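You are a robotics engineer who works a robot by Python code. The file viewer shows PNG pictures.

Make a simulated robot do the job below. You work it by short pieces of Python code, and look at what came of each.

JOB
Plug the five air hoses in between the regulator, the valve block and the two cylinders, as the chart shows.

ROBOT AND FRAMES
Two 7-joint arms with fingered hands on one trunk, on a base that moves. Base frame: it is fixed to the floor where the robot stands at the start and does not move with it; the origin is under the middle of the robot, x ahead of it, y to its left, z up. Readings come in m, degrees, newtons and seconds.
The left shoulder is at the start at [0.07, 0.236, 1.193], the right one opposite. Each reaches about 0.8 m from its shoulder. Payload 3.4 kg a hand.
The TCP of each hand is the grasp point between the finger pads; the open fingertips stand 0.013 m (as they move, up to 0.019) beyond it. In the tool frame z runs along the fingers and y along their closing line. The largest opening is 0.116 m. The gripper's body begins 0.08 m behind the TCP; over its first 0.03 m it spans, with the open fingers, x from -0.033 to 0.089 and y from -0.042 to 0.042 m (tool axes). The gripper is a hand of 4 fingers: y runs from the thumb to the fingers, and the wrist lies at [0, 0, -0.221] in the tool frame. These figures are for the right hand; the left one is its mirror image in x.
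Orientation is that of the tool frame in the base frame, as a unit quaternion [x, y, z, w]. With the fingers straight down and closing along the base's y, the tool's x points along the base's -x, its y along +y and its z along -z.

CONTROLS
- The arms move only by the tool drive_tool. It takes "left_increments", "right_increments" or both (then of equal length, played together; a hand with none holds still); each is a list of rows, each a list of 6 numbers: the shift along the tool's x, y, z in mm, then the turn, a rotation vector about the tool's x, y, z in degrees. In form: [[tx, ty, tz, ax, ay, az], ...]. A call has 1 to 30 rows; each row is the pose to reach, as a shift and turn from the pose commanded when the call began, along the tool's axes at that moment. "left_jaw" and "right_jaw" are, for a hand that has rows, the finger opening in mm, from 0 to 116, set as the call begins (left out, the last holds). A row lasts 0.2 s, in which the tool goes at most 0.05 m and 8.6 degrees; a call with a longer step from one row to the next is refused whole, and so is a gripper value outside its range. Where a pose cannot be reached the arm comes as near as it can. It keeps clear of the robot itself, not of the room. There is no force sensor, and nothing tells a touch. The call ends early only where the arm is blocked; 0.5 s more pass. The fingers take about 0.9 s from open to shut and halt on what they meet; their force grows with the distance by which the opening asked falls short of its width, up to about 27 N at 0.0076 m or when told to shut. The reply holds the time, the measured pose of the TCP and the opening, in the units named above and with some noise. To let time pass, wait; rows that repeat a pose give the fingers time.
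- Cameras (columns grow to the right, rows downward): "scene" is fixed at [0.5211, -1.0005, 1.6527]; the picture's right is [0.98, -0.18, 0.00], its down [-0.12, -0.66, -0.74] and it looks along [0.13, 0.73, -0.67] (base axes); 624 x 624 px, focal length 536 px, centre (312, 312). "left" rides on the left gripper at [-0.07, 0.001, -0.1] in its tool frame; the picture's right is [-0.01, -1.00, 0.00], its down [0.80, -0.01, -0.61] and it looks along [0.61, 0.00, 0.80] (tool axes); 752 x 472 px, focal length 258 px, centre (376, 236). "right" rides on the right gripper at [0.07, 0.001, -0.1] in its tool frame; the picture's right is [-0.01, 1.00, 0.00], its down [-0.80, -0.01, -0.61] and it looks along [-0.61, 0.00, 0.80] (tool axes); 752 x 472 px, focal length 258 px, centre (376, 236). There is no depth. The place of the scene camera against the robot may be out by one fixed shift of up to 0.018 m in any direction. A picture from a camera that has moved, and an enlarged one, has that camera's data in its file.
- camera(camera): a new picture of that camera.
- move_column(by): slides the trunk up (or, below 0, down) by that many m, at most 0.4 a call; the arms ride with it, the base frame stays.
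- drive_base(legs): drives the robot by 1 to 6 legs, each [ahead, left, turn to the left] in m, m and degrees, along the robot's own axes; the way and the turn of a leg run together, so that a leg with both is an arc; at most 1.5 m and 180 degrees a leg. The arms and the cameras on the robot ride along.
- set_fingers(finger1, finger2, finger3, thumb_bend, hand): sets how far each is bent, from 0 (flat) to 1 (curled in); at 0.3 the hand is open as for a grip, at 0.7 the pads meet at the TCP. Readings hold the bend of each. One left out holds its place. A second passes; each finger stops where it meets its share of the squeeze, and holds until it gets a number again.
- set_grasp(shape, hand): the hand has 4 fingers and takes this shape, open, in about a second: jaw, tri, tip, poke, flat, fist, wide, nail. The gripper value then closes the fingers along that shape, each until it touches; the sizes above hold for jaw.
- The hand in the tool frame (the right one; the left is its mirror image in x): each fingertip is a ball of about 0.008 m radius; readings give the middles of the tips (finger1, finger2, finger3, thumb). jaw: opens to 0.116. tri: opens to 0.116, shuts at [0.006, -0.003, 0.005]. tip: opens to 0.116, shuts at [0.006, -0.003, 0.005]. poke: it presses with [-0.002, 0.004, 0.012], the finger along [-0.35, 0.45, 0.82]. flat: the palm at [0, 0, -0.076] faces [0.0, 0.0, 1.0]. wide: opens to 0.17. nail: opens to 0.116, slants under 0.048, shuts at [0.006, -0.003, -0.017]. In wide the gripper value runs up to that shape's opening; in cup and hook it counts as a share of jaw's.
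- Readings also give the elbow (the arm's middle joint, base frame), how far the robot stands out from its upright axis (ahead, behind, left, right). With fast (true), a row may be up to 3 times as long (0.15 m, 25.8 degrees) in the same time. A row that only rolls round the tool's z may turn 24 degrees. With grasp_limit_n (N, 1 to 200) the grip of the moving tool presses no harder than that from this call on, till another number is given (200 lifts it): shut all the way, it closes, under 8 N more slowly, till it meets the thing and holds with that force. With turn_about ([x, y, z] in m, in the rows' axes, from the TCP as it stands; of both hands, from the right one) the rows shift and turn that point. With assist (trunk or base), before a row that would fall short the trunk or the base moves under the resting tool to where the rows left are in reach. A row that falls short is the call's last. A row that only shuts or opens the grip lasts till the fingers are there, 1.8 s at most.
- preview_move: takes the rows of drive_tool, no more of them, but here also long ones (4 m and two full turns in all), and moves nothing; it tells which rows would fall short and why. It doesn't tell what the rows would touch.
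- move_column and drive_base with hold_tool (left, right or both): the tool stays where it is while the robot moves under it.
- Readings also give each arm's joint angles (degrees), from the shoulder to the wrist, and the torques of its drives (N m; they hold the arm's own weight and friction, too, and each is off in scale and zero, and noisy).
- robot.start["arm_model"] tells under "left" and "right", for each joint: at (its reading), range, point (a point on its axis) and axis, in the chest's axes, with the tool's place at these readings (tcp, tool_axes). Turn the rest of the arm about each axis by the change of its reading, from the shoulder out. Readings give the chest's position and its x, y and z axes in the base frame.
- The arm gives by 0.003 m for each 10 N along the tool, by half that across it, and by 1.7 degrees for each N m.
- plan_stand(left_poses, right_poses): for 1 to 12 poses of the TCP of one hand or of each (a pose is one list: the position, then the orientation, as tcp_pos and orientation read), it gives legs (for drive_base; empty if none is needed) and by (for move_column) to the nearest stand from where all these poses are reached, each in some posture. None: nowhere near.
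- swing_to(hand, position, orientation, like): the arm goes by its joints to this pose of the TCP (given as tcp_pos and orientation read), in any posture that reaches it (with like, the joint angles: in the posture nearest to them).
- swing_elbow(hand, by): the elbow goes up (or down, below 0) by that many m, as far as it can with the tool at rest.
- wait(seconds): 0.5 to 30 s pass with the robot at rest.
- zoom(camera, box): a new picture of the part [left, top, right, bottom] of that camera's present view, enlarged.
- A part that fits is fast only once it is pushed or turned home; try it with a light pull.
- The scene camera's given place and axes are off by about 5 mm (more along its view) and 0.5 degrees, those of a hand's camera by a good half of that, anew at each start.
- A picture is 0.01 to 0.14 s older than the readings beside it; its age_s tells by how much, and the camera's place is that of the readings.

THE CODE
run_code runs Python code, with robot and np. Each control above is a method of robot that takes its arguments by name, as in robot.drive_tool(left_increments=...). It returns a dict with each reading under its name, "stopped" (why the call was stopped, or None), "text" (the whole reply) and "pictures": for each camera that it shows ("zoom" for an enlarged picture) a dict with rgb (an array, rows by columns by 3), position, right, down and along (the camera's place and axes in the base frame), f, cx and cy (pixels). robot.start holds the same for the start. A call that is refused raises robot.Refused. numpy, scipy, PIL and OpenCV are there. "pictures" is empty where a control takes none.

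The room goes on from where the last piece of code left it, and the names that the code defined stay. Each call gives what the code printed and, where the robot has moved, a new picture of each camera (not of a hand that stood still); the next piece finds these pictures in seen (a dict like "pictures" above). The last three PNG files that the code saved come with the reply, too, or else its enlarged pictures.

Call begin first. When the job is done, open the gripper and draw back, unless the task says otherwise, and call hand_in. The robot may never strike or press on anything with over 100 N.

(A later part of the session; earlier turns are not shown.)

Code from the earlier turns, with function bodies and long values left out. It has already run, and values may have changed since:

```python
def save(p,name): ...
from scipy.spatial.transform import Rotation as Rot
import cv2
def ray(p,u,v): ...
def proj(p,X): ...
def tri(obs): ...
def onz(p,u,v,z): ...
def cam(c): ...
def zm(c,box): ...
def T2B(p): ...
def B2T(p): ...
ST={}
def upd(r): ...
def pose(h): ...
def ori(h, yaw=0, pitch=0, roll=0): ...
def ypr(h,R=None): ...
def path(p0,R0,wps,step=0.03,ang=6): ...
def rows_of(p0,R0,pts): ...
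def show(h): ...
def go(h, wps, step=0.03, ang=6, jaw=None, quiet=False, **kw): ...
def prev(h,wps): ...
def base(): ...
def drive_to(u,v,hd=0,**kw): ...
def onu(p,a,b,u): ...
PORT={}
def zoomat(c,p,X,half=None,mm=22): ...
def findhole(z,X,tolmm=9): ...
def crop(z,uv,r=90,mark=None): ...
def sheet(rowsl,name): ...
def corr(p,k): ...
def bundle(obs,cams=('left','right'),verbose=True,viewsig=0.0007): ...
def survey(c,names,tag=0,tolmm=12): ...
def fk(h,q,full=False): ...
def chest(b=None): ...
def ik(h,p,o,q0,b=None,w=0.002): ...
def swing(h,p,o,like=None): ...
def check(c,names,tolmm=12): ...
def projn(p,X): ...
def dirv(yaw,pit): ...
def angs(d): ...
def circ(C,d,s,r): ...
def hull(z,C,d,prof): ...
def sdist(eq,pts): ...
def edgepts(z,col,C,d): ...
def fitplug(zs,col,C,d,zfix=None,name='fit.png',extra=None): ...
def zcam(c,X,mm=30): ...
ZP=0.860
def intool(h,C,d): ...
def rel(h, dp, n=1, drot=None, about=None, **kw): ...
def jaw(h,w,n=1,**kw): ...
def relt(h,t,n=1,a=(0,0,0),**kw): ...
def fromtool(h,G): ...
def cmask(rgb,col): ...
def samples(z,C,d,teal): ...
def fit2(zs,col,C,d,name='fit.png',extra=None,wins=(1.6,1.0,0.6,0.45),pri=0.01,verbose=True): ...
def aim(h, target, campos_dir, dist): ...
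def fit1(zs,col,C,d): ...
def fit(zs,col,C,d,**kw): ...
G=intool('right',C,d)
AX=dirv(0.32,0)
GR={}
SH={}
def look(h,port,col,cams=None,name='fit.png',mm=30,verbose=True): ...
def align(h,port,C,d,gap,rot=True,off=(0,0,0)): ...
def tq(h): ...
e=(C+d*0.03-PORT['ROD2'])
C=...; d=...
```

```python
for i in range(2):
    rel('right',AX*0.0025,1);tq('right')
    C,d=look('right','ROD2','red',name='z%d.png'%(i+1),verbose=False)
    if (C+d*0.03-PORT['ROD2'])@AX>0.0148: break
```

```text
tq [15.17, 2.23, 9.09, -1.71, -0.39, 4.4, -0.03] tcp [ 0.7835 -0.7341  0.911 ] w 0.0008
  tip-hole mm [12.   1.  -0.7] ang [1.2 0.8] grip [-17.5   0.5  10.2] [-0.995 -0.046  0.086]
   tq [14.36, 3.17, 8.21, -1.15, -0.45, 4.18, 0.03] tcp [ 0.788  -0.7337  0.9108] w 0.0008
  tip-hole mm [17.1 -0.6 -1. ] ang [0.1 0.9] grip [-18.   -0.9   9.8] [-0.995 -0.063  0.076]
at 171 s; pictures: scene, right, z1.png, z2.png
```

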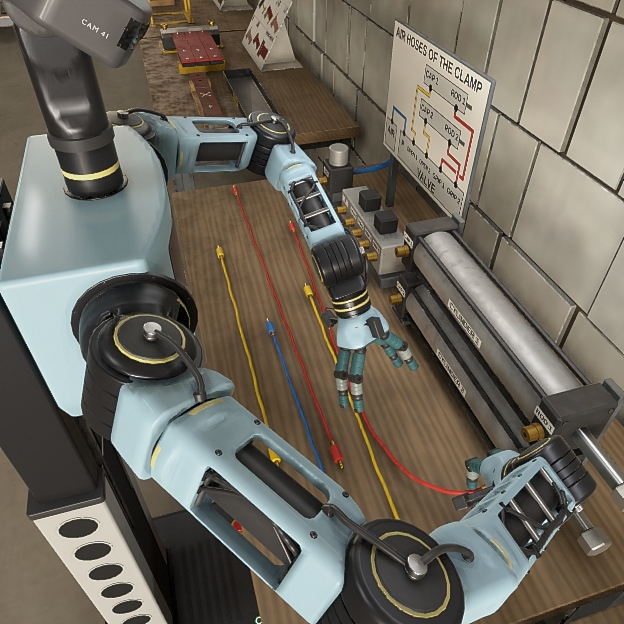

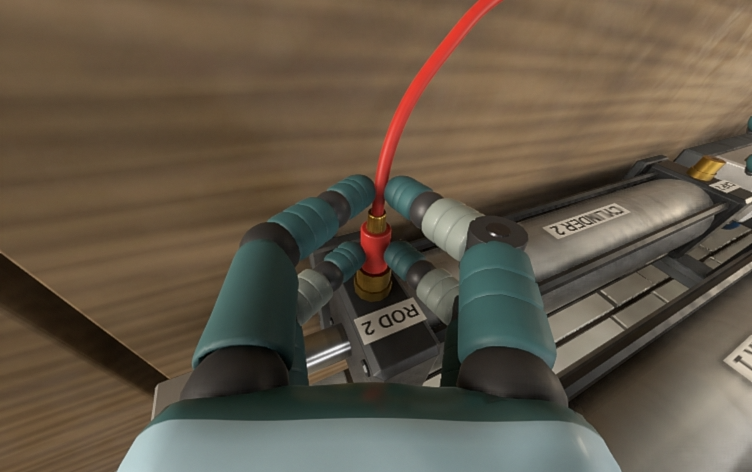

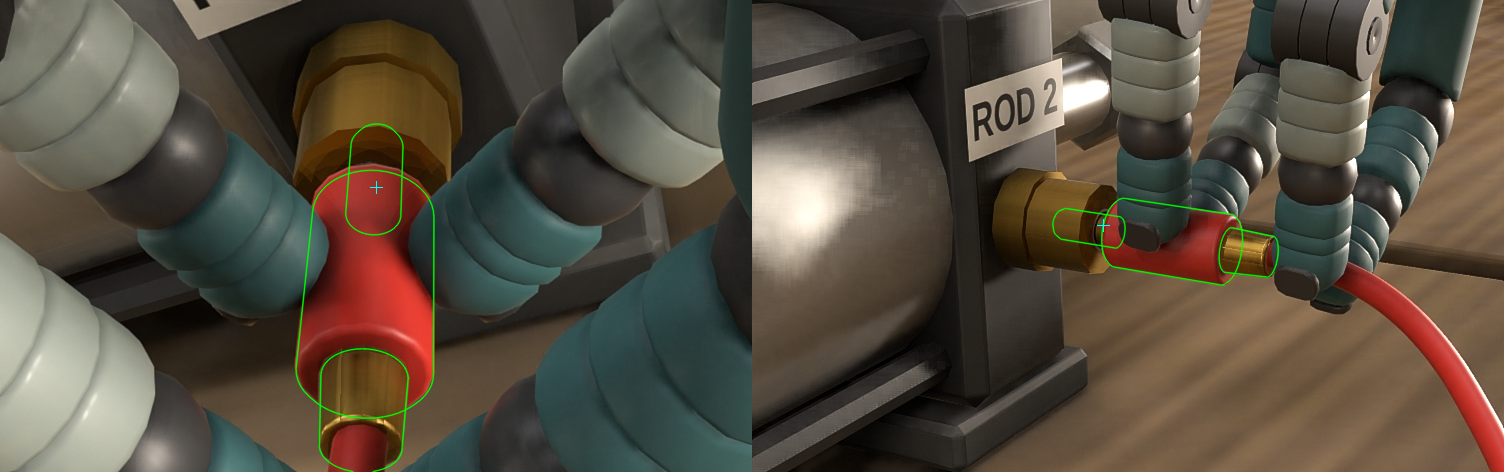

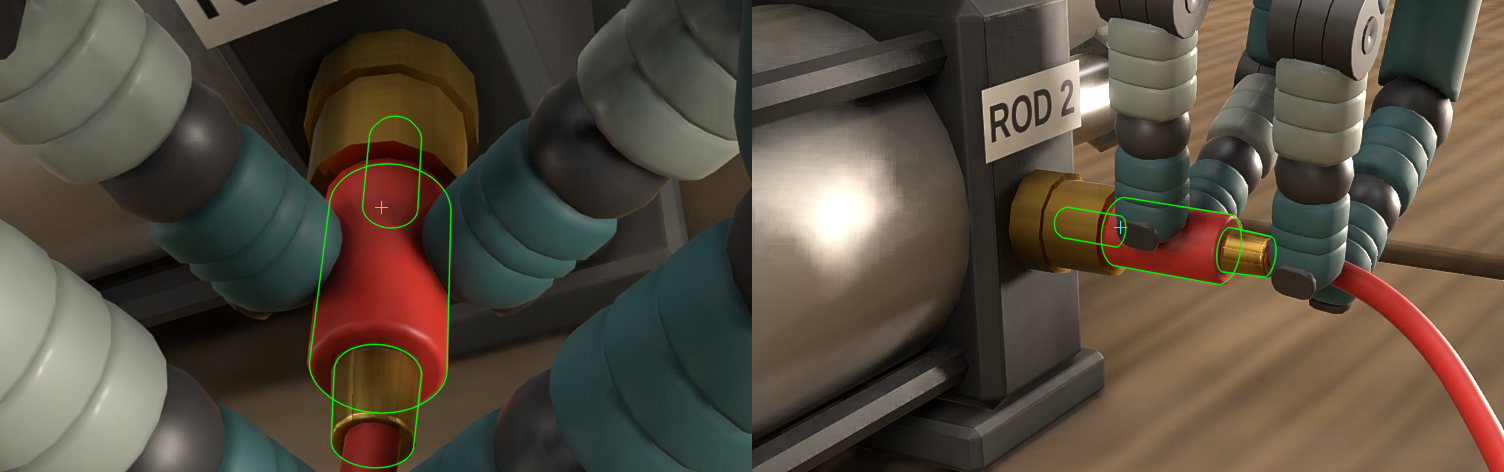

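```python
for s in (0.004,0.002,0.0015):
    rel('right',-AX*s,1);tq('right')
    C,d=look('right','ROD2','red',verbose=False)
    if ST['right_joint torques'][5]<-0.9: break
```

```text
tq [11.25, 3.45, 6.3, -0.09, -0.16, 1.83, 0.0] tcp [ 0.7862 -0.7333  0.9121] w 0.0008
  tip-hole mm [17.   2.  -0.2] ang [2.2 1.3] grip [-19.6  -0.2  11.2] [-0.995 -0.027  0.091]
   tq [9.76, 4.18, 5.11, -0.1, -0.12, 0.74, 0.02] tcp [ 0.7859 -0.7335  0.9121] w 0.0008
  tip-hole mm [17.1  2.  -0.3] ang [2.1 1.2] grip [-20.   -0.2  11.4] [-0.995 -0.032  0.094]
   tq [8.78, 4.35, 4.08, 0.26, 0.0, -0.17, 0.0] tcp [ 0.7865 -0.7334  0.9122] w 0.0008
  tip-hole mm [16.6  0.2 -1. ] ang [1.1 1.1] grip [-18.7  -1.6  11.4] [-0.995 -0.046  0.091]
at 173 s; pictures: scene, fit.png
```

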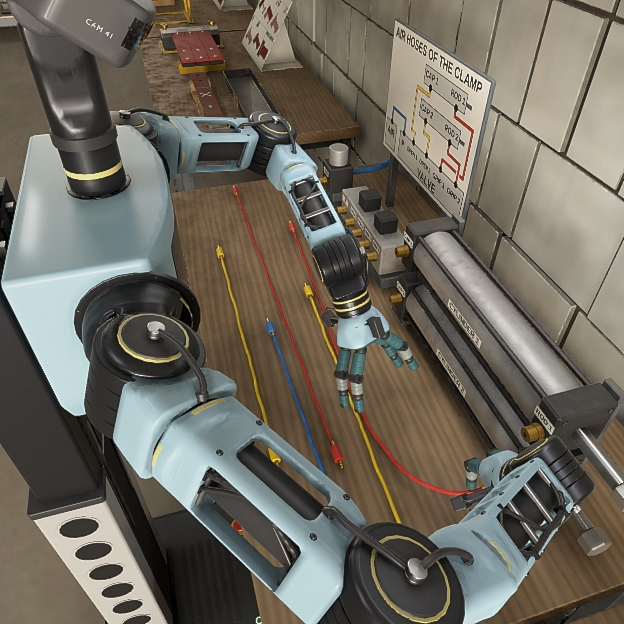

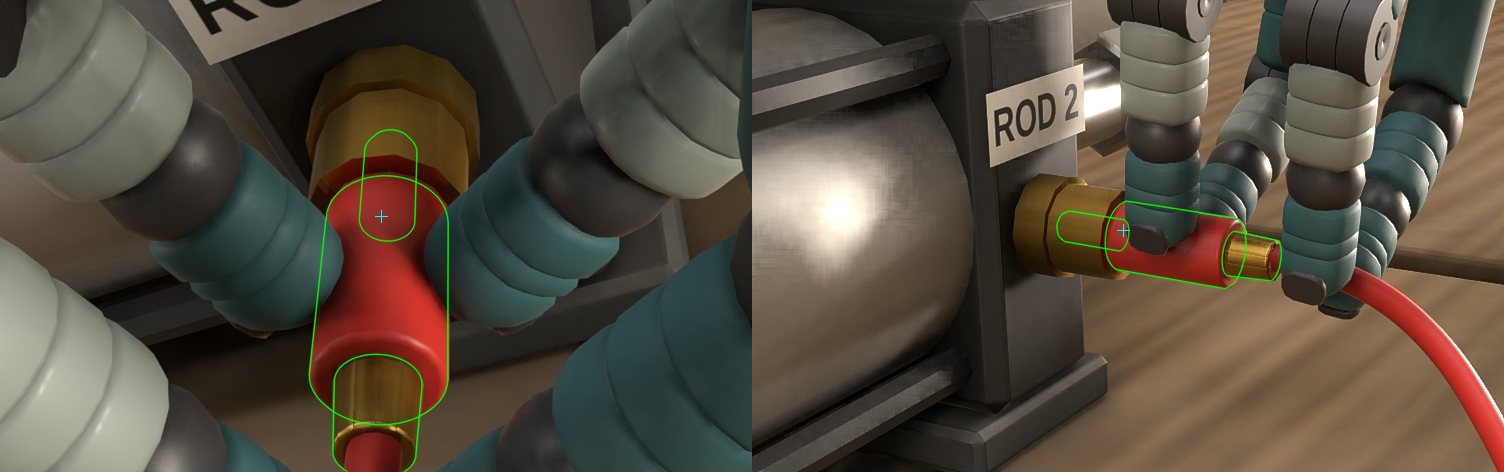

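```python
rel('right',-AX*0.002,1);tq('right');C,d=look('right','ROD2','red',verbose=False,name='z1.png')
rel('right',AX*0.002,1);tq('right')
jaw('right',34,n=2)
P,R=pose('right');up=B2T(-R[:,2])
rel('right',up*0.04-AX*0.005,4);rel('right',up*0.03-AX*0.06+np.array([0,0,0.03]),3);show('right')
def seat(port,col,cams,name='seat.png'):
    C=PORT[port]-AX*0.014;zs=[zcam(c,C+AX*0.006) for c in cams]
    C,d=fit(zs,col,C,AX,name=name,extra=PORT[port]);print(port,'tip-hole',((C+d*0.03-PORT[port])*1000).round(1))
seat('ROD2','red',['right','left'])
```

```text
tq [6.83, 4.56, 3.16, 0.77, 0.11, -1.49, -0.08] tcp [ 0.7854 -0.7344  0.9117] w 0.0008
  tip-hole mm [16.7  1.3  0.4] ang [0.8 1.1] grip [-20.2   1.2  10.8] [-0.995 -0.053  0.088]
   tq [7.77, 3.37, 3.64, 0.35, 0.14, -1.13, -0.04] tcp [ 0.7855 -0.7344  0.9118] w 0.0008
w 0.0332 tips [[19.0, 25.5, 5.8], [-19.3, 25.4, 4.8], [-18.6, -24.7, 5.4], [19.0, -24.6, 4.8]] [0.58, 0.58, 0.59, 0.59]
right uvz [ 0.7115 -0.7629  1.0062] ypr [ 1.4  6.8 24.6] w 0.0332 q [75.0, 83.3, -87.9, 112.4, 104.2, -62.2, -70.0] elb [ 0.412 -0.977  1.27 ]
plug C [ 0.8059 -0.7299  0.9049] yaw/pitch [0.8 1.1] [(162, 0.15), (199, 0.11)]
ROD2 tip-hole [16.2 -0.3  0.3]
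at 178 s; pictures: scene, right, z1.png, seat.png
```

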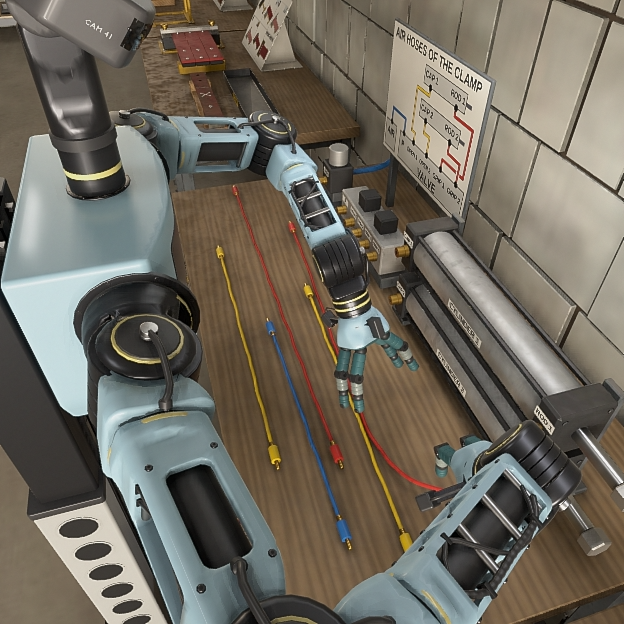

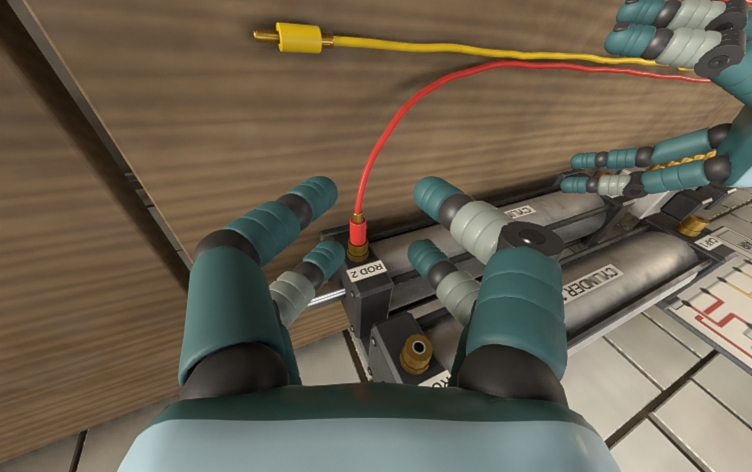

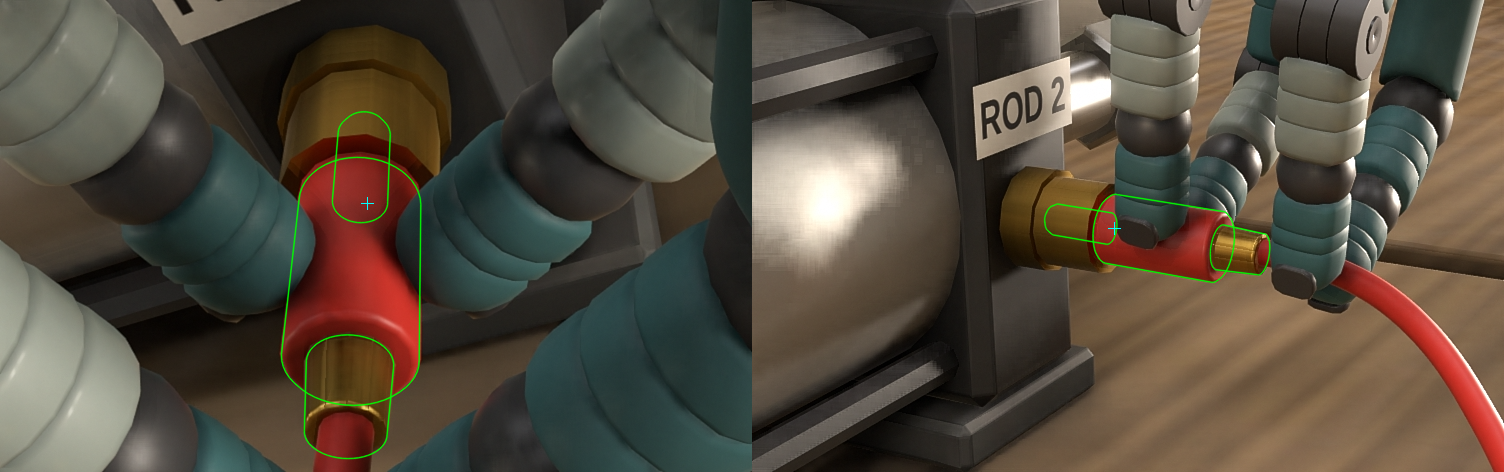

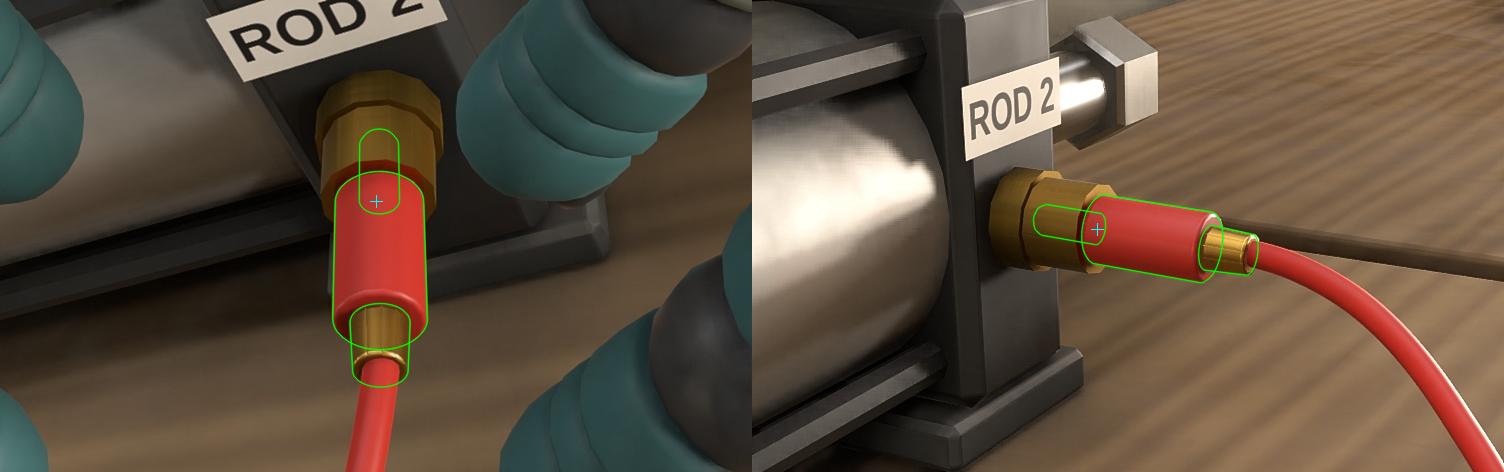

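```python
def hover(h,col,C,yaw,name='fit.png',w=30,z=0.91,via=()):
    d=dirv(yaw,0);C=np.array([C[0],C[1],ZP]);T=C-d*0.0185;T[2]=z
    ok=go(h,list(via)+[(T,(yaw,0,0))],jaw=w)
    zz=zcam(h,C,mm=35);C,d=fitplug([zz],col,C,d,zfix=ZP,name=None)
    zz=zcam(h,C);C,d=fitplug([zz],col,C,d,zfix=ZP,name=name)
    return C,d
print(ik('left',(0.672,-0.172,0.866),(90,0,0),ST['left_joint angles']),ik('right',(0.65,-0.735,0.866),(-90,0,0),ST['right_joint angles']))
go('left',[((0.66,-0.4,1.05),(-40,10,0)),((0.66,-0.25,1.03),(20,0,0))])
CL,dL=hover('left','yellow',(0.673,-0.153),90,name='z1.png',via=[((0.67,-0.18,0.99),(80,0,0))])
CR,dR=hover('right','yellow',(0.653,-0.752),-90,name='z2.png',via=[((0.66,-0.74,1.0),(-45,0,0)),((0.65,-0.735,0.97),(-90,0,0))])
```

```text
(array([ 66.,  68., -99., 110.,  70., -64.,  47.]), np.float64(0.0), array([0.468, 0.006, 1.228])) (array([ 58.,  66., -92., 116.,  63., -68.,  55.]), np.float64(0.0), array([ 0.471, -0.948,  1.211]))
left uvz [ 0.6608 -0.2514  1.0295] ypr [19.9  0.1  0.1] w 0.1158 q [85.3, 66.4, -91.9, 127.7, 84.5, -86.2, -8.8] elb [0.486 0.001 1.273]
left uvz [ 0.6721 -0.17    0.9084] ypr [90.   0.1 -0.1] w 0.0294 q [70.9, 71.9, -98.0, 114.9, 72.6, -69.0, 46.3] elb [0.454 0.015 1.246]
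plug C [ 0.6734 -0.154   0.86  ] yaw/pitch [87.8 -0. ] [(216, 0.98, 0.43)]
plug C [ 0.675  -0.1555  0.86  ] yaw/pitch [88.2 -0. ] [(247, 0.08, 0.57)]
right uvz [ 0.656  -0.7369  0.9083] ypr [-90.    0.3  -0.2] w 0.0298 q [71.7, 69.2, -99.5, 120.7, 69.8, -71.1, 55.8] elb [ 0.47  -0.957  1.24 ]
plug C [ 0.6521 -0.7576  0.86  ] yaw/pitch [-92.2   0.2] [(206, 0.04, 0.98)]
plug C [ 0.6521 -0.7576  0.86  ] yaw/pitch [-92.2   0.3] [(248, 0.04, 0.96)]
at 190 s; pictures: scene, right, left, z1.png, z2.png
```

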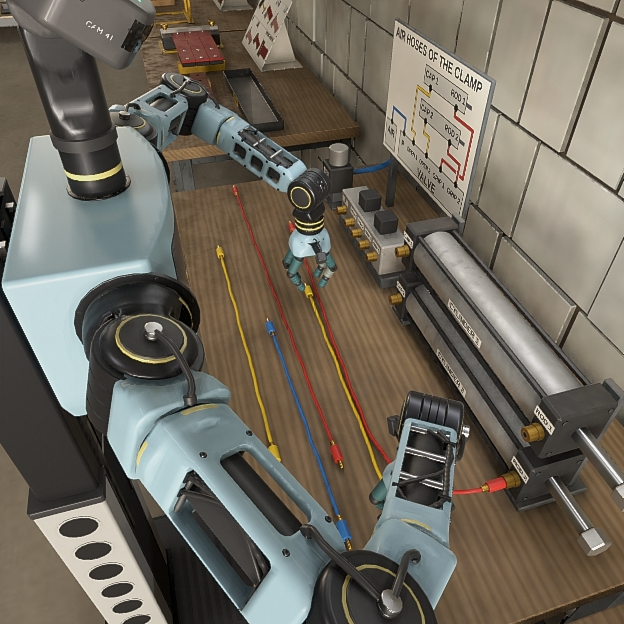

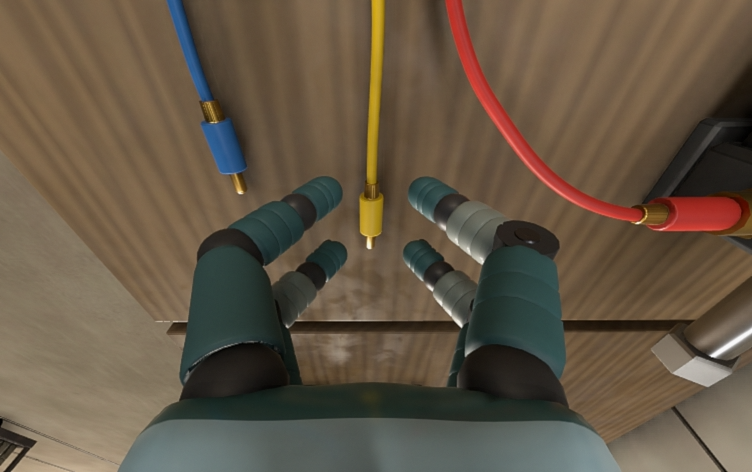

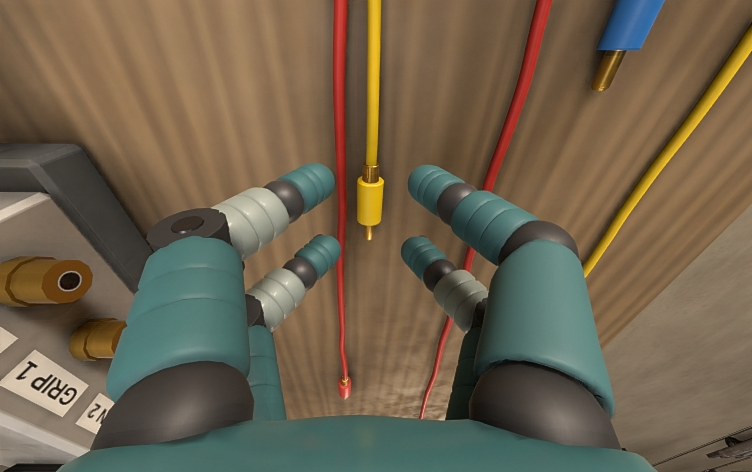

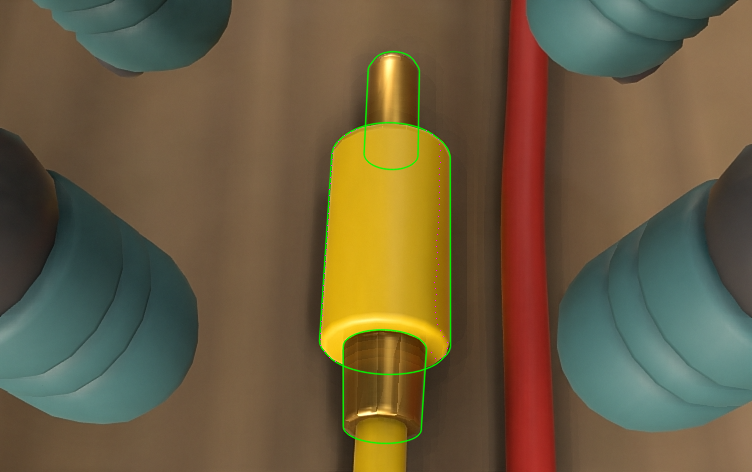

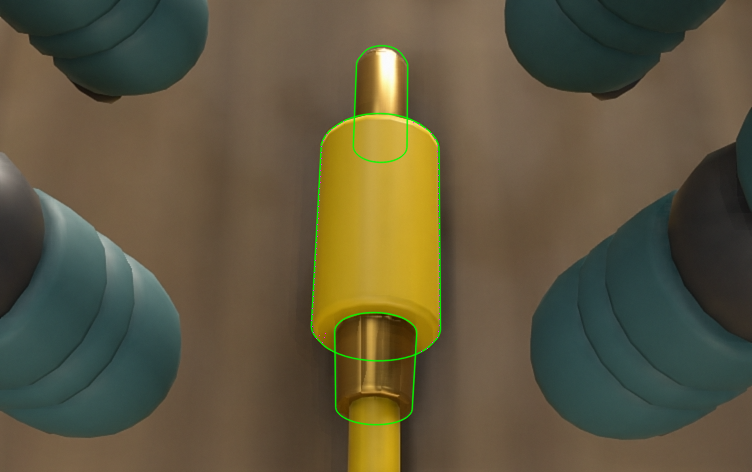

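```python
go('left',[((0.670,-0.085,0.90),(90,0,0))],jaw=2)
jaw('left',2,n=2)
go('left',[((0.670,-0.085,0.8665),(90,0,0))],step=0.008)
go('left',[((0.708,-0.085,0.8665),(90,0,0)),((0.710,-0.185,0.8665),(90,0,0))],step=0.01)
go('left',[((0.706,-0.185,0.91),(90,0,0))],step=0.015)
CL,dL=hover('left','yellow',CL,88,name='z1.png')
```

```text
left uvz [ 0.6682 -0.0876  0.902 ] ypr [90.1 -0.2  0. ] w 0.0002 q [74.6, 81.4, -102.2, 109.4, 78.0, -64.9, 30.6] elb [0.416 0.028 1.26 ]
w 0.0002 tips [[-19.2, 4.8, 4.1], [18.8, 5.1, 4.3], [19.5, -4.0, 3.9], [-18.7, -5.4, 2.7]] [0.72, 0.72, 0.72, 0.72]
left uvz [ 0.6717 -0.0818  0.8665] ypr [90.1 -0.2  0.2] w 0.0002 q [70.7, 77.3, -103.6, 103.6, 77.0, -59.7, 30.1] elb [0.43  0.024 1.248]
left uvz [ 0.7114 -0.1881  0.8658] ypr [90.1 -0.   0. ] w 0.0002 q [72.8, 60.7, -103.6, 102.4, 74.3, -64.2, 46.1] elb [ 0.501 -0.011  1.228]
left uvz [ 0.7053 -0.1832  0.91  ] ypr [90.1 -0.2 -0.2] w 0.0002 q [76.4, 65.7, -100.8, 108.8, 76.6, -69.9, 45.7] elb [ 0.482 -0.001  1.242]
left uvz [ 0.6737 -0.1752  0.9093] ypr [87.7 -0.1 -0.1] w 0.0289 q [75.2, 71.4, -101.5, 115.6, 73.8, -69.1, 45.1] elb [0.463 0.015 1.244]
plug C [ 0.6762 -0.1638  0.86  ] yaw/pitch [86.  -0.4] [(220, 0.09, 0.59)]
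plug C [ 0.6762 -0.1638  0.86  ] yaw/pitch [86.  -0.9] [(250, 0.09, 0.57)]
at 199 s; pictures: scene, left, z1.png
```

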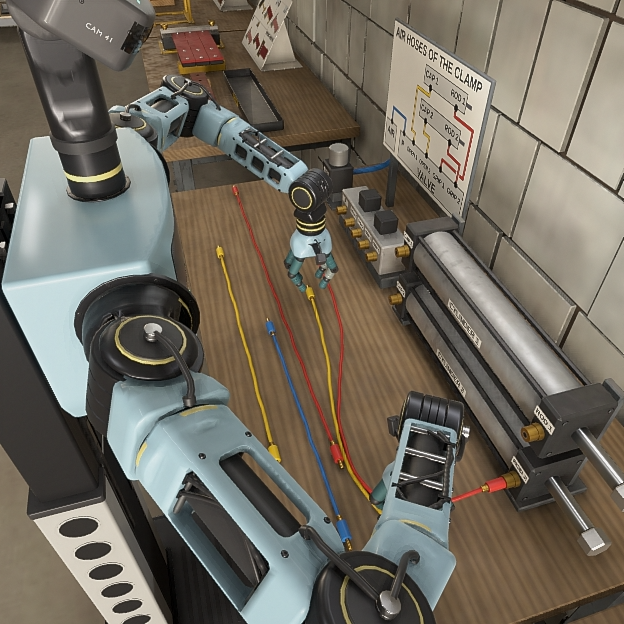

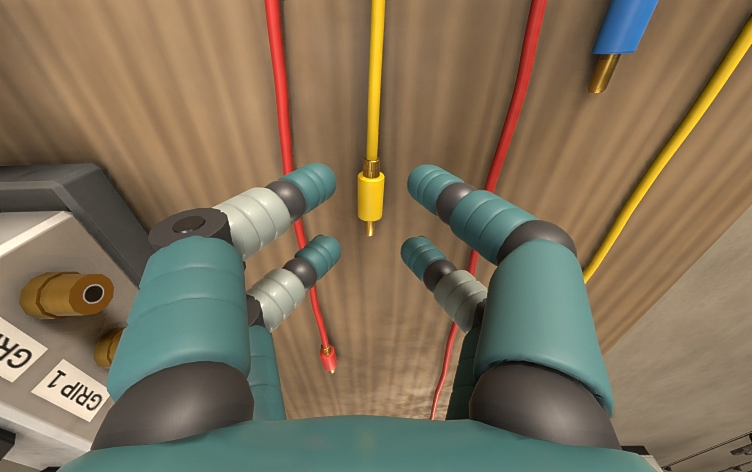

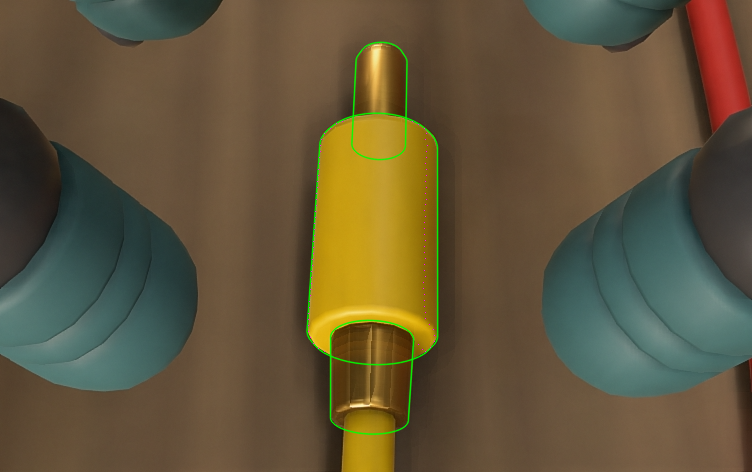

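```python
z=zcam('left',CL);im=z['rgb'][::-1,::-1]
print([im[250,x].tolist() for x in (300,320,350,380,410,425,433,445,500)],[im[380,x].tolist() for x in (340,360,380,400)],[im[80,x].tolist() for x in (360,380,400)])
save(zm('scene',[280,330,480,530]),'z1.png')
save(cam('right'),'z2.png')
```

```text
[[85, 68, 49], [220, 171, 17], [239, 190, 24], [232, 187, 54], [192, 151, 18], [162, 121, 9], [148, 103, 14], [77, 59, 39], [114, 88, 63]] [[103, 66, 19], [105, 77, 29], [147, 108, 42], [102, 60, 17]] [[121, 83, 34], [221, 166, 70], [91, 53, 16]]
at 199 s; pictures: z1.png, z2.png
```

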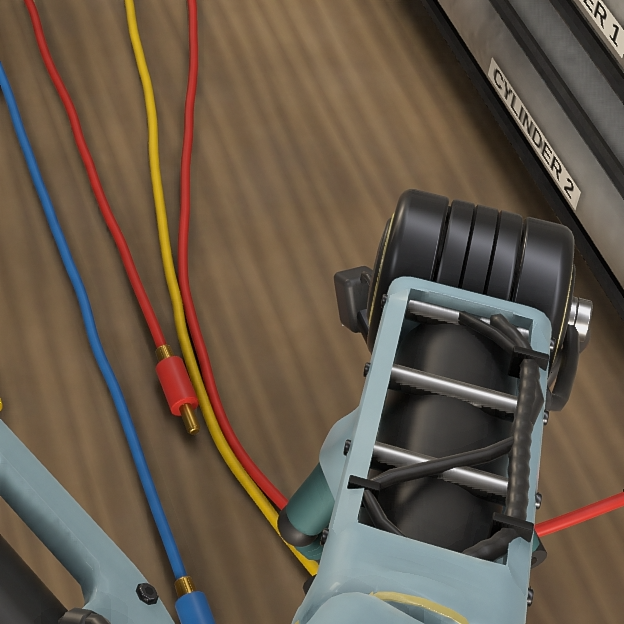

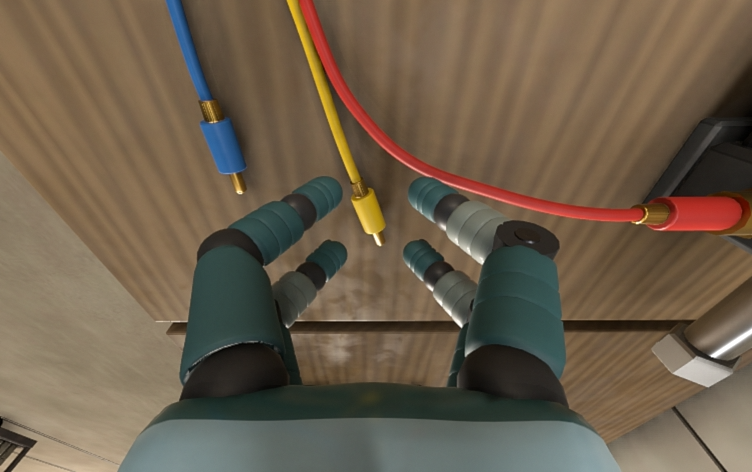

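```python
def cmask(rgb,col):
    im=cv2.GaussianBlur(rgb.astype(np.float32),(0,0),0.8);R,G,B=im[...,0],im[...,1],im[...,2]
    if col=='red': m=((R-np.maximum(G,B))/(R+15)>0.26)&(G-B<0.24*(R-B))
    elif col=='blue': m=((B-R)/(B+15)>0.25)&((B-G)>0.25*(B-R))
    else:
        y=(np.minimum(R,G)-B)/(R+15);m=((y>0.4)&(G/(R+1)>0.76))|((y>0.49)&(G/(R+1)>0.66))
    teal=(G>R*1.08)&((B-G)<0.22*(B-R)+2)
    return m,teal
def descend(h,col,C,d,w=26,zt=0.0040,xoff=0.0185,name='fit.png'):
    yaw=angs(d)[0];dd=dirv(yaw,0);T=C-dd*xoff;T[2]=0.873
    go(h,[(T+[0,0,0.02],(yaw,0,0)),(T,(yaw,0,0))],step=0.01,jaw=w,quiet=True)
    sg=-1 if h=='right' else 1
    for i in range(2):
        z=zcam(h,C);C,d=fitplug([z],col,C,d,name=None) ;C,d=fit2([z],col,C,d,name=name,wins=(0.8,0.5),verbose=False)
        g,gd=intool(h,C,d);print('  in tool',(g*1000).round(1),gd.round(3),'tcp z',ST[h+'_tcp_pos'][2])
        zest=0.5*g[2]+0.5*(ST[h+'_tcp_pos'][2]-ZP)
        if i==0: relt(h,(np.clip(g[0]-sg*xoff,-.004,.004),g[1],zest-zt),2)
    if abs(g[1])>0.0012: relt(h,(0,g[1]*0.7,0),1)
    tq(h);GR[h]=intool(h,C,d)
    return C,d
def inhand(h,col,name='fit.png',cams=None):
    C,d=fromtool(h,GR[h]);zs=[zcam(c,C) for c in (cams or [h])]
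    C,d=fit(zs,col,C,d,name=None,verbose=False);C,d=fit2([z for z in zs if z],col,C,d,name=name,wins=(1.0,0.7,0.45));GR[h]=intool(h,C,d)
    print('  grip',(GR[h][0]*1000).round(1),GR[h][1].round(3),'tips',(np.array(ST[h+'_fingertips'])*1000).round(1).tolist());return C,d
z=zcam('right',CR,mm=35);CR,dR=fitplug([z],'yellow',CR+[-0.002,0.003,0],dirv(-73,0),zfix=ZP,name=None)
CL,dL=descend('left','yellow',CL,dL,name='z1.png')
jaw('left',0,n=6,grasp_limit_n=6)
inhand('left','yellow','z1.png')
CR,dR=descend('right','yellow',CR,dR,name='z2.png')
```

```text
plug C [ 0.6508 -0.7556  0.86  ] yaw/pitch [-72.8  -0.2] [(207, 0.05, 0.97)]
plug C [ 0.6761 -0.1622  0.8557] yaw/pitch [86.1  3.7] [(237, 0.08, 0.97)]
  in tool [17.4 -1.  15.2] [1.    0.002 0.016] tcp z 0.8735
plug C [ 0.6767 -0.1621  0.8564] yaw/pitch [86.1  1.7] [(229, 0.05, 1.0)]
  in tool [19.2  1.3  5.6] [ 1.    -0.002  0.014] tcp z 0.8634
   tq [7.41, 1.53, 4.46, 1.2, 0.13, 0.15, 0.11] tcp [ 0.6741 -0.1823  0.8634] w 0.0263
w 0.0021 tips [[-18.7, 8.8, 6.0], [19.3, 14.2, 5.6], [18.1, -13.0, 5.2], [-19.1, -9.6, 5.0]] [0.69, 0.66, 0.66, 0.7]
plug C [ 0.678  -0.1645  0.8592] yaw/pitch [85.9  0.6] [(146, 0.06)]
  grip [18.9  0.8  5.7] [ 1.     0.001 -0.008] tips [[-18.7, 8.8, 6.0], [19.3, 14.2, 5.6], [18.1, -13.0, 5.2], [-19.1, -9.6, 5.0]]
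plug C [ 0.6522 -0.7573  0.8576] yaw/pitch [-72.2   0.6] [(326, 0.09, 0.67)]
  in tool [-21.   -0.2  12. ] [-1.     0.013  0.015] tcp z 0.8711
plug C [ 0.6524 -0.7557  0.8576] yaw/pitch [-72.3  -0.4] [(320, 0.08, 0.7)]
  in tool [-15.9   2.    6.6] [-1.     0.013  0.011] tcp z 0.8647
   tq [8.03, 2.67, 4.64, 0.96, 0.07, 0.02, -0.05] tcp [ 0.6474 -0.7386  0.8656] w 0.0262
at 207 s; pictures: scene, right, left, z1.png, z2.png
```

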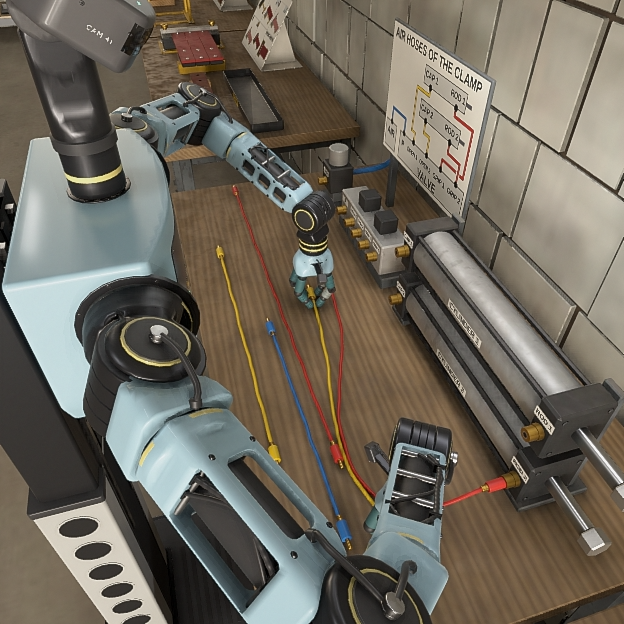

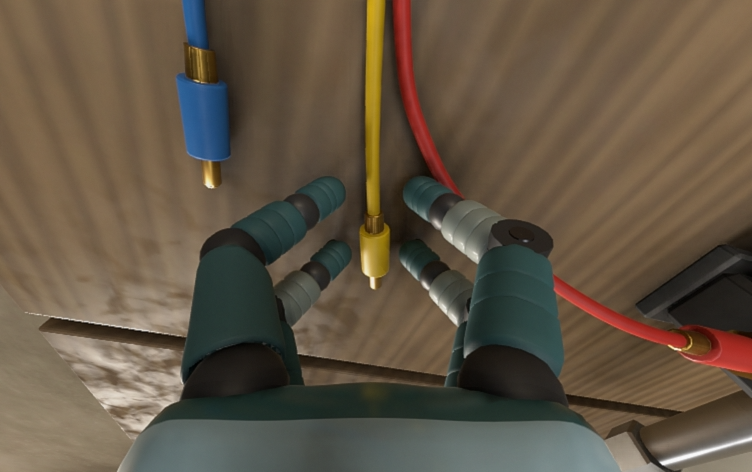

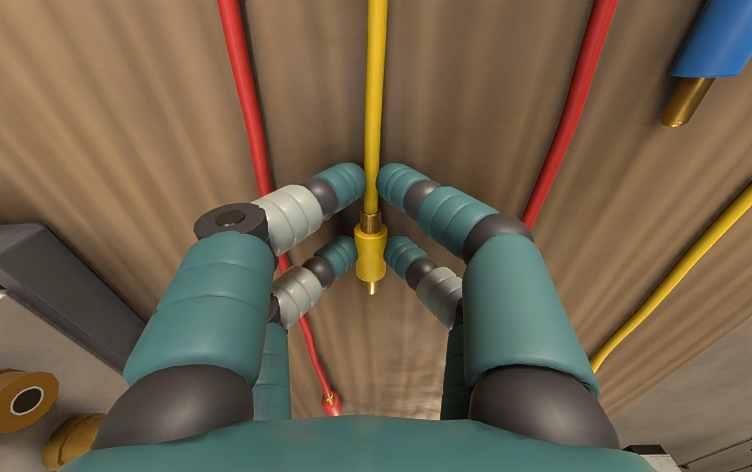

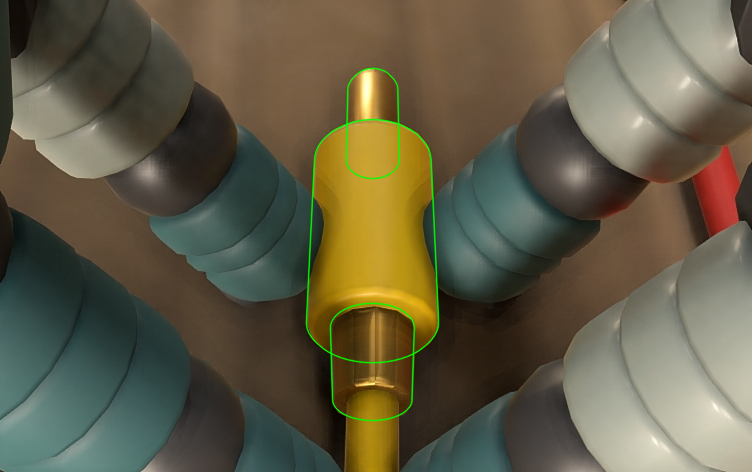

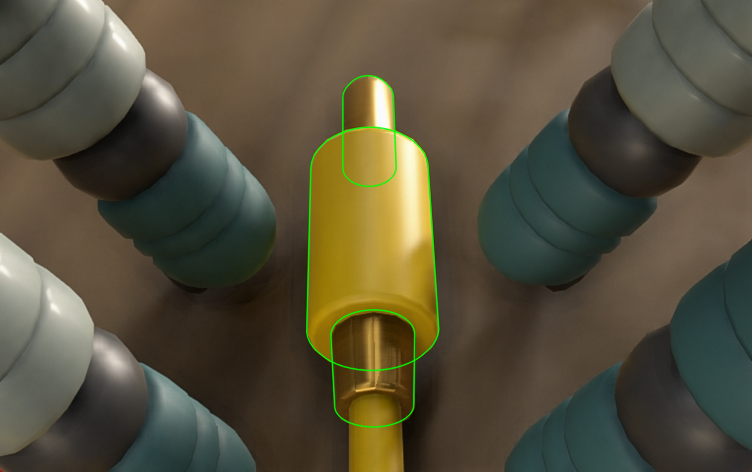

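```python
relt('right',(0.002,0,0.002),1);jaw('right',0,n=6,grasp_limit_n=6)
GR['right']=(np.array([-0.0185,0,0.005]),np.array([-1.,0,0]));inhand('right','yellow','z2.png')
def go2(wl,wr,step=0.03,ang=6,**kw):
    a={};P={}
    for h,w in (('left',wl),('right',wr)):
        p0,R0=pose(h);P[h]=(p0,R0,T2B(w[0]),ori(h,*w[1]))
    n=max(len(path(p0,R0,[(p1,R1)],step,ang)) for p0,R0,p1,R1 in P.values());assert n<=30
    for h,(p0,R0,p1,R1) in P.items():
        rv=Rot.from_matrix(R0.T@R1).as_rotvec()
        a[h+'_increments']=rows_of(p0,R0,[(p0+(p1-p0)*i/n,R0@Rot.from_rotvec(rv*i/n).as_matrix()) for i in range(1,n+1)])
    upd(robot.drive_tool(**a,**kw));show('left');show('right')
go2(((0.672,-0.183,0.90),(88,0,0)),((0.648,-0.737,0.90),(-80,0,0)),step=0.01)
go2(((0.66,-0.185,0.97),(90,0,0)),((0.66,-0.737,0.97),(-90,0,0)),step=0.015)
inhand('left','yellow','z1.png');inhand('right','yellow','z2.png')
```

```text
w 0.0014 tips [[19.3, 9.7, 6.1], [-18.7, 13.3, 5.3], [-20.0, -13.5, 4.5], [19.6, -9.3, 5.6]] [0.68, 0.67, 0.66, 0.7]
plug C [ 0.651  -0.7548  0.8613] yaw/pitch [-74.3   0.9] [(151, 0.06)]
  grip [-18.3  -0.2   5.2] [-0.999 -0.024 -0.022] tips [[19.3, 9.7, 6.1], [-18.7, 13.3, 5.3], [-20.0, -13.5, 4.5], [19.6, -9.3, 5.6]]
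left uvz [ 0.6713 -0.1805  0.8984] ypr [87.9  0.1  0.1] w 0.0019 q [76.0, 70.0, -104.2, 115.2, 73.0, -67.8, 46.8] elb [0.47  0.01  1.242]
right uvz [ 0.6471 -0.7358  0.8976] ypr [-79.6   0.2   0.1] w 0.0014 q [69.2, 69.8, -99.0, 121.5, 67.7, -70.0, 46.2] elb [ 0.469 -0.957  1.232]
left uvz [ 0.6608 -0.1832  0.9695] ypr [90.1  0.2 -0.2] w 0.0019 q [79.9, 76.2, -96.8, 124.4, 78.2, -77.6, 49.4] elb [0.443 0.024 1.257]
right uvz [ 0.661  -0.7357  0.969 ] ypr [-90.4  -0.   -0.3] w 0.0013 q [77.8, 72.4, -94.5, 125.0, 77.8, -79.1, 54.3] elb [ 0.465 -0.963  1.254]
plug C [ 0.6605 -0.1631  0.9604] yaw/pitch [90.   1.2] [(149, 0.06)]
  grip [20.1 -0.3  9.1] [ 1.     0.002 -0.018] tips [[-19.5, 9.6, 6.0], [19.3, 14.2, 5.6], [18.1, -13.0, 5.2], [-19.1, -9.6, 5.0]]
plug C [ 0.6603 -0.7549  0.962 ] yaw/pitch [-91.5   1.4] [(150, 0.05)]
  grip [-19.3  -0.6   7. ] [-1.    -0.019 -0.024] tips [[19.3, 9.7, 6.1], [-18.7, 13.3, 5.3], [-20.0, -13.5, 4.5], [19.6, -9.3, 5.6]]
at 215 s; pictures: scene, right, left, z1.png, z2.png
```

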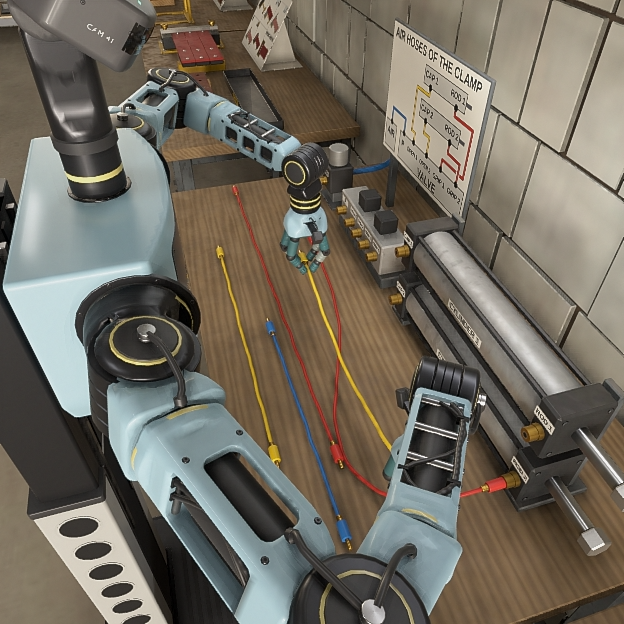

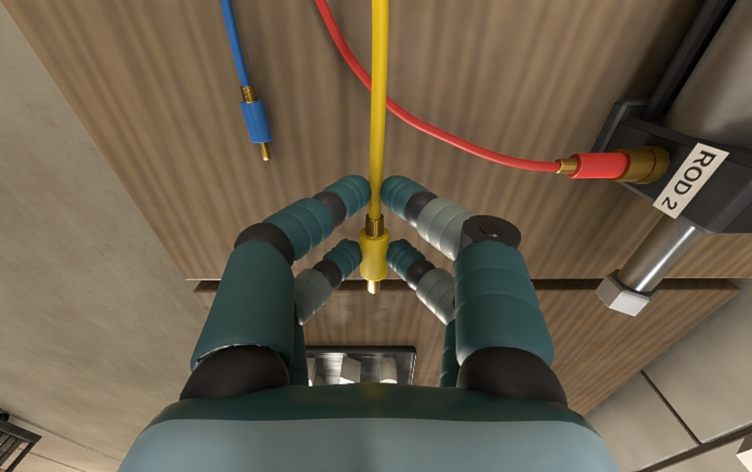

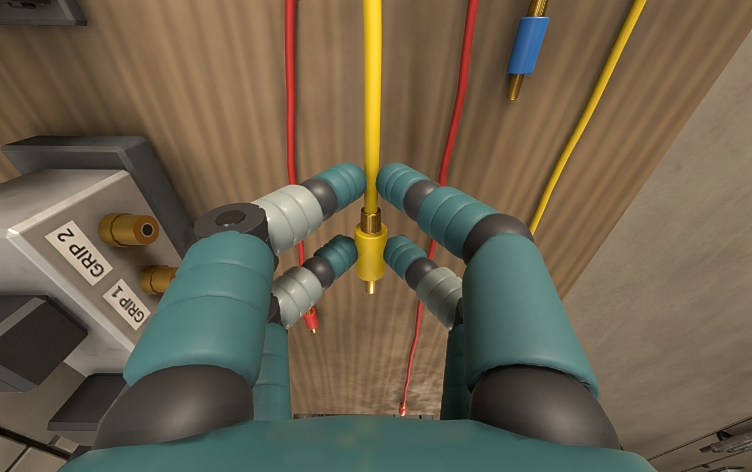

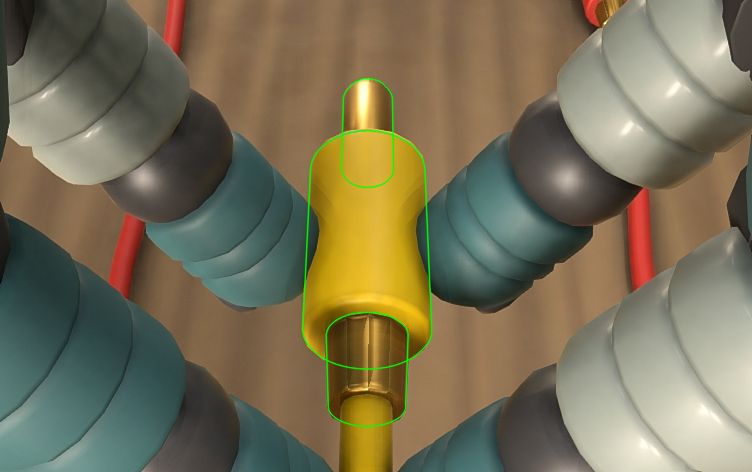

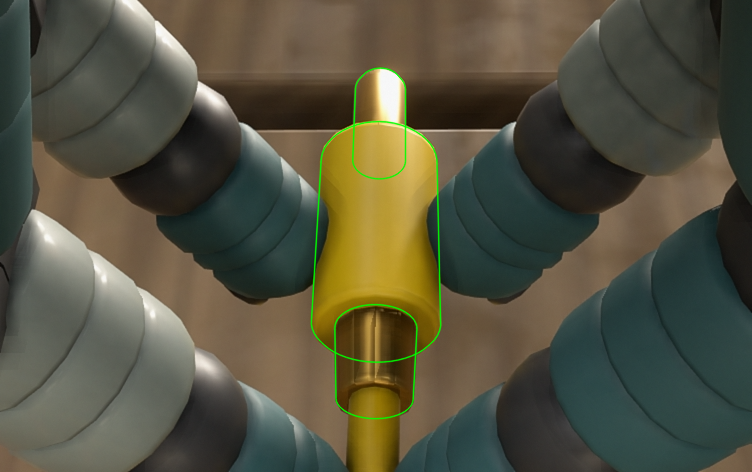

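```python
go2(((0.66,-0.180,0.96),(90,0,0)),((0.66,-0.742,0.96),(-90,0,0)),step=0.015)
b=base();drive_to(b[0]-0.19,b[1],b[2]);show('left');show('right')
```

```text
left uvz [ 0.6581 -0.1816  0.96  ] ypr [90.  -0.4  0.1] w 0.0019 q [78.9, 76.5, -97.3, 123.8, 77.8, -76.2, 48.7] elb [0.443 0.025 1.258]
right uvz [ 0.659  -0.7425  0.9595] ypr [-90.    0.    0.2] w 0.0013 q [76.6, 73.5, -95.0, 124.9, 76.2, -77.5, 53.5] elb [ 0.458 -0.965  1.251]
base [ 0.093 -0.479  0.8  ]
left uvz [ 0.4643 -0.1803  0.9607] ypr [90.1 -0.4  0.3] w 0.0019 q [78.9, 76.4, -97.2, 123.6, 77.9, -76.2, 48.6] elb [0.243 0.02  1.26 ]
right uvz [ 0.4653 -0.7426  0.9595] ypr [-89.6  -0.1  -0.1] w 0.0013 q [76.6, 73.4, -95.0, 124.9, 76.2, -77.5, 53.0] elb [ 0.262 -0.963  1.254]
at 218 s; pictures: scene, right, left
```

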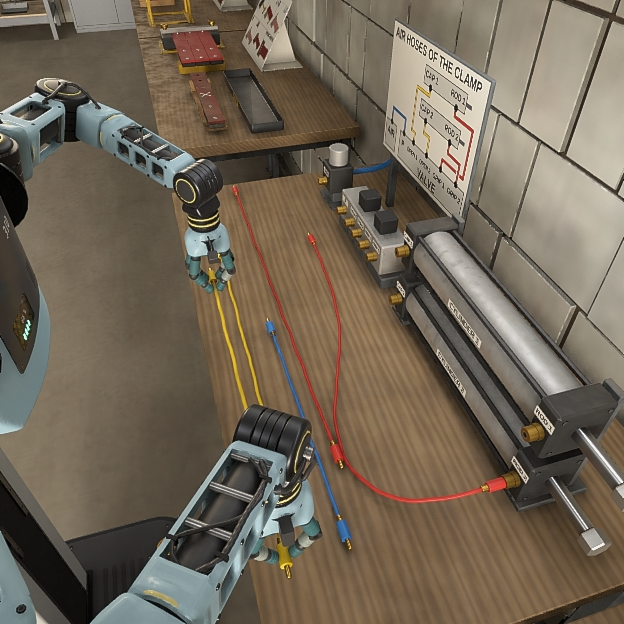

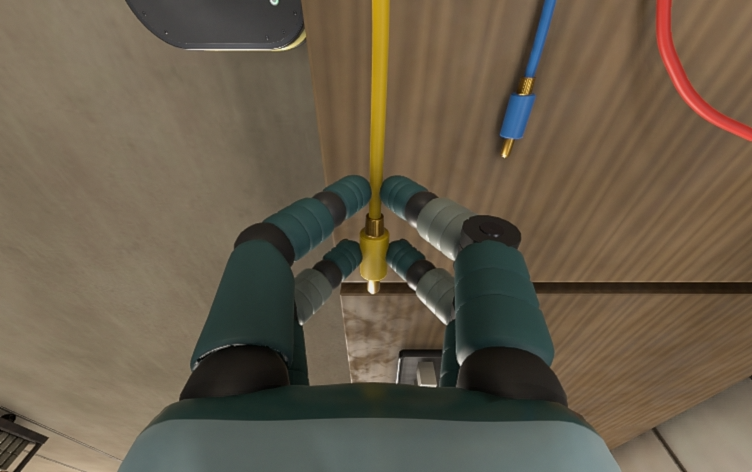

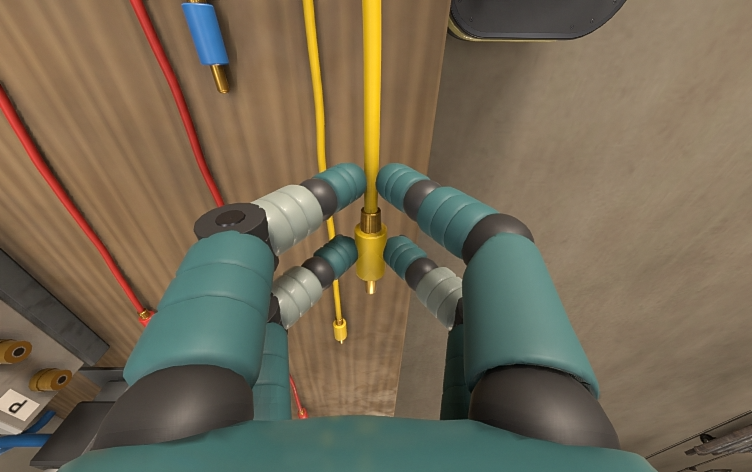

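```python
go2(((0.467,-0.178,0.885),(90,0,0)),((0.472,-0.744,0.885),(-90,0,0)),step=0.015)
go2(((0.467,-0.177,0.868),(90,0,0)),((0.472,-0.745,0.867),(-90,0,0)),step=0.006)
upd(robot.drive_tool(left_increments=[[0]*6]*3,right_increments=[[0]*6]*3,left_jaw=26,right_jaw=26,grasp_limit_n=200))
go2(((0.467,-0.177,0.93),(90,0,0)),((0.472,-0.745,0.93),(-90,0,0)),step=0.015)
go2(((0.47,-0.18,1.03),(30,0,0)),((0.47,-0.72,1.03),(-30,0,0)))
```

```text
left uvz [ 0.4656 -0.1781  0.8837] ypr [90.3 -0.3 -0.2] w 0.0019 q [70.2, 70.8, -101.0, 115.6, 69.9, -66.2, 49.5] elb [0.264 0.012 1.232]
right uvz [ 0.4718 -0.7438  0.8839] ypr [-89.9   0.2   0.2] w 0.0013 q [68.1, 67.7, -98.7, 115.9, 68.4, -68.2, 53.4] elb [ 0.28  -0.951  1.229]
left uvz [ 0.4664 -0.1792  0.8685] ypr [89.6  0.2  0.2] w 0.0019 q [68.8, 69.1, -101.6, 113.4, 68.8, -65.1, 49.3] elb [0.267 0.009 1.23 ]
right uvz [ 0.4709 -0.7439  0.8682] ypr [-89.9   0.1   0.2] w 0.0013 q [66.5, 66.6, -99.2, 114.1, 67.2, -66.2, 53.4] elb [ 0.283 -0.949  1.222]
left uvz [ 0.4651 -0.1757  0.9305] ypr [90.1 -0.   0. ] w 0.0267 q [73.6, 74.8, -96.7, 120.5, 74.4, -72.9, 48.1] elb [0.248 0.019 1.248]
right uvz [ 0.4739 -0.743   0.9306] ypr [-90.   -0.2  -0.2] w 0.0263 q [71.5, 70.7, -94.2, 120.2, 73.4, -74.5, 52.3] elb [ 0.271 -0.959  1.242]
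left uvz [ 0.4708 -0.181   1.0295] ypr [30.2 -0.3 -0.4] w 0.0267 q [81.8, 77.5, -87.5, 125.0, 85.6, -86.1, -12.7] elb [0.243 0.024 1.273]
right uvz [ 0.4706 -0.7198  1.0278] ypr [-30.2   0.1   0. ] w 0.0263 q [80.9, 71.0, -87.0, 127.3, 84.1, -87.2, -3.1] elb [ 0.276 -0.957  1.267]
at 226 s; pictures: scene, right, left
```

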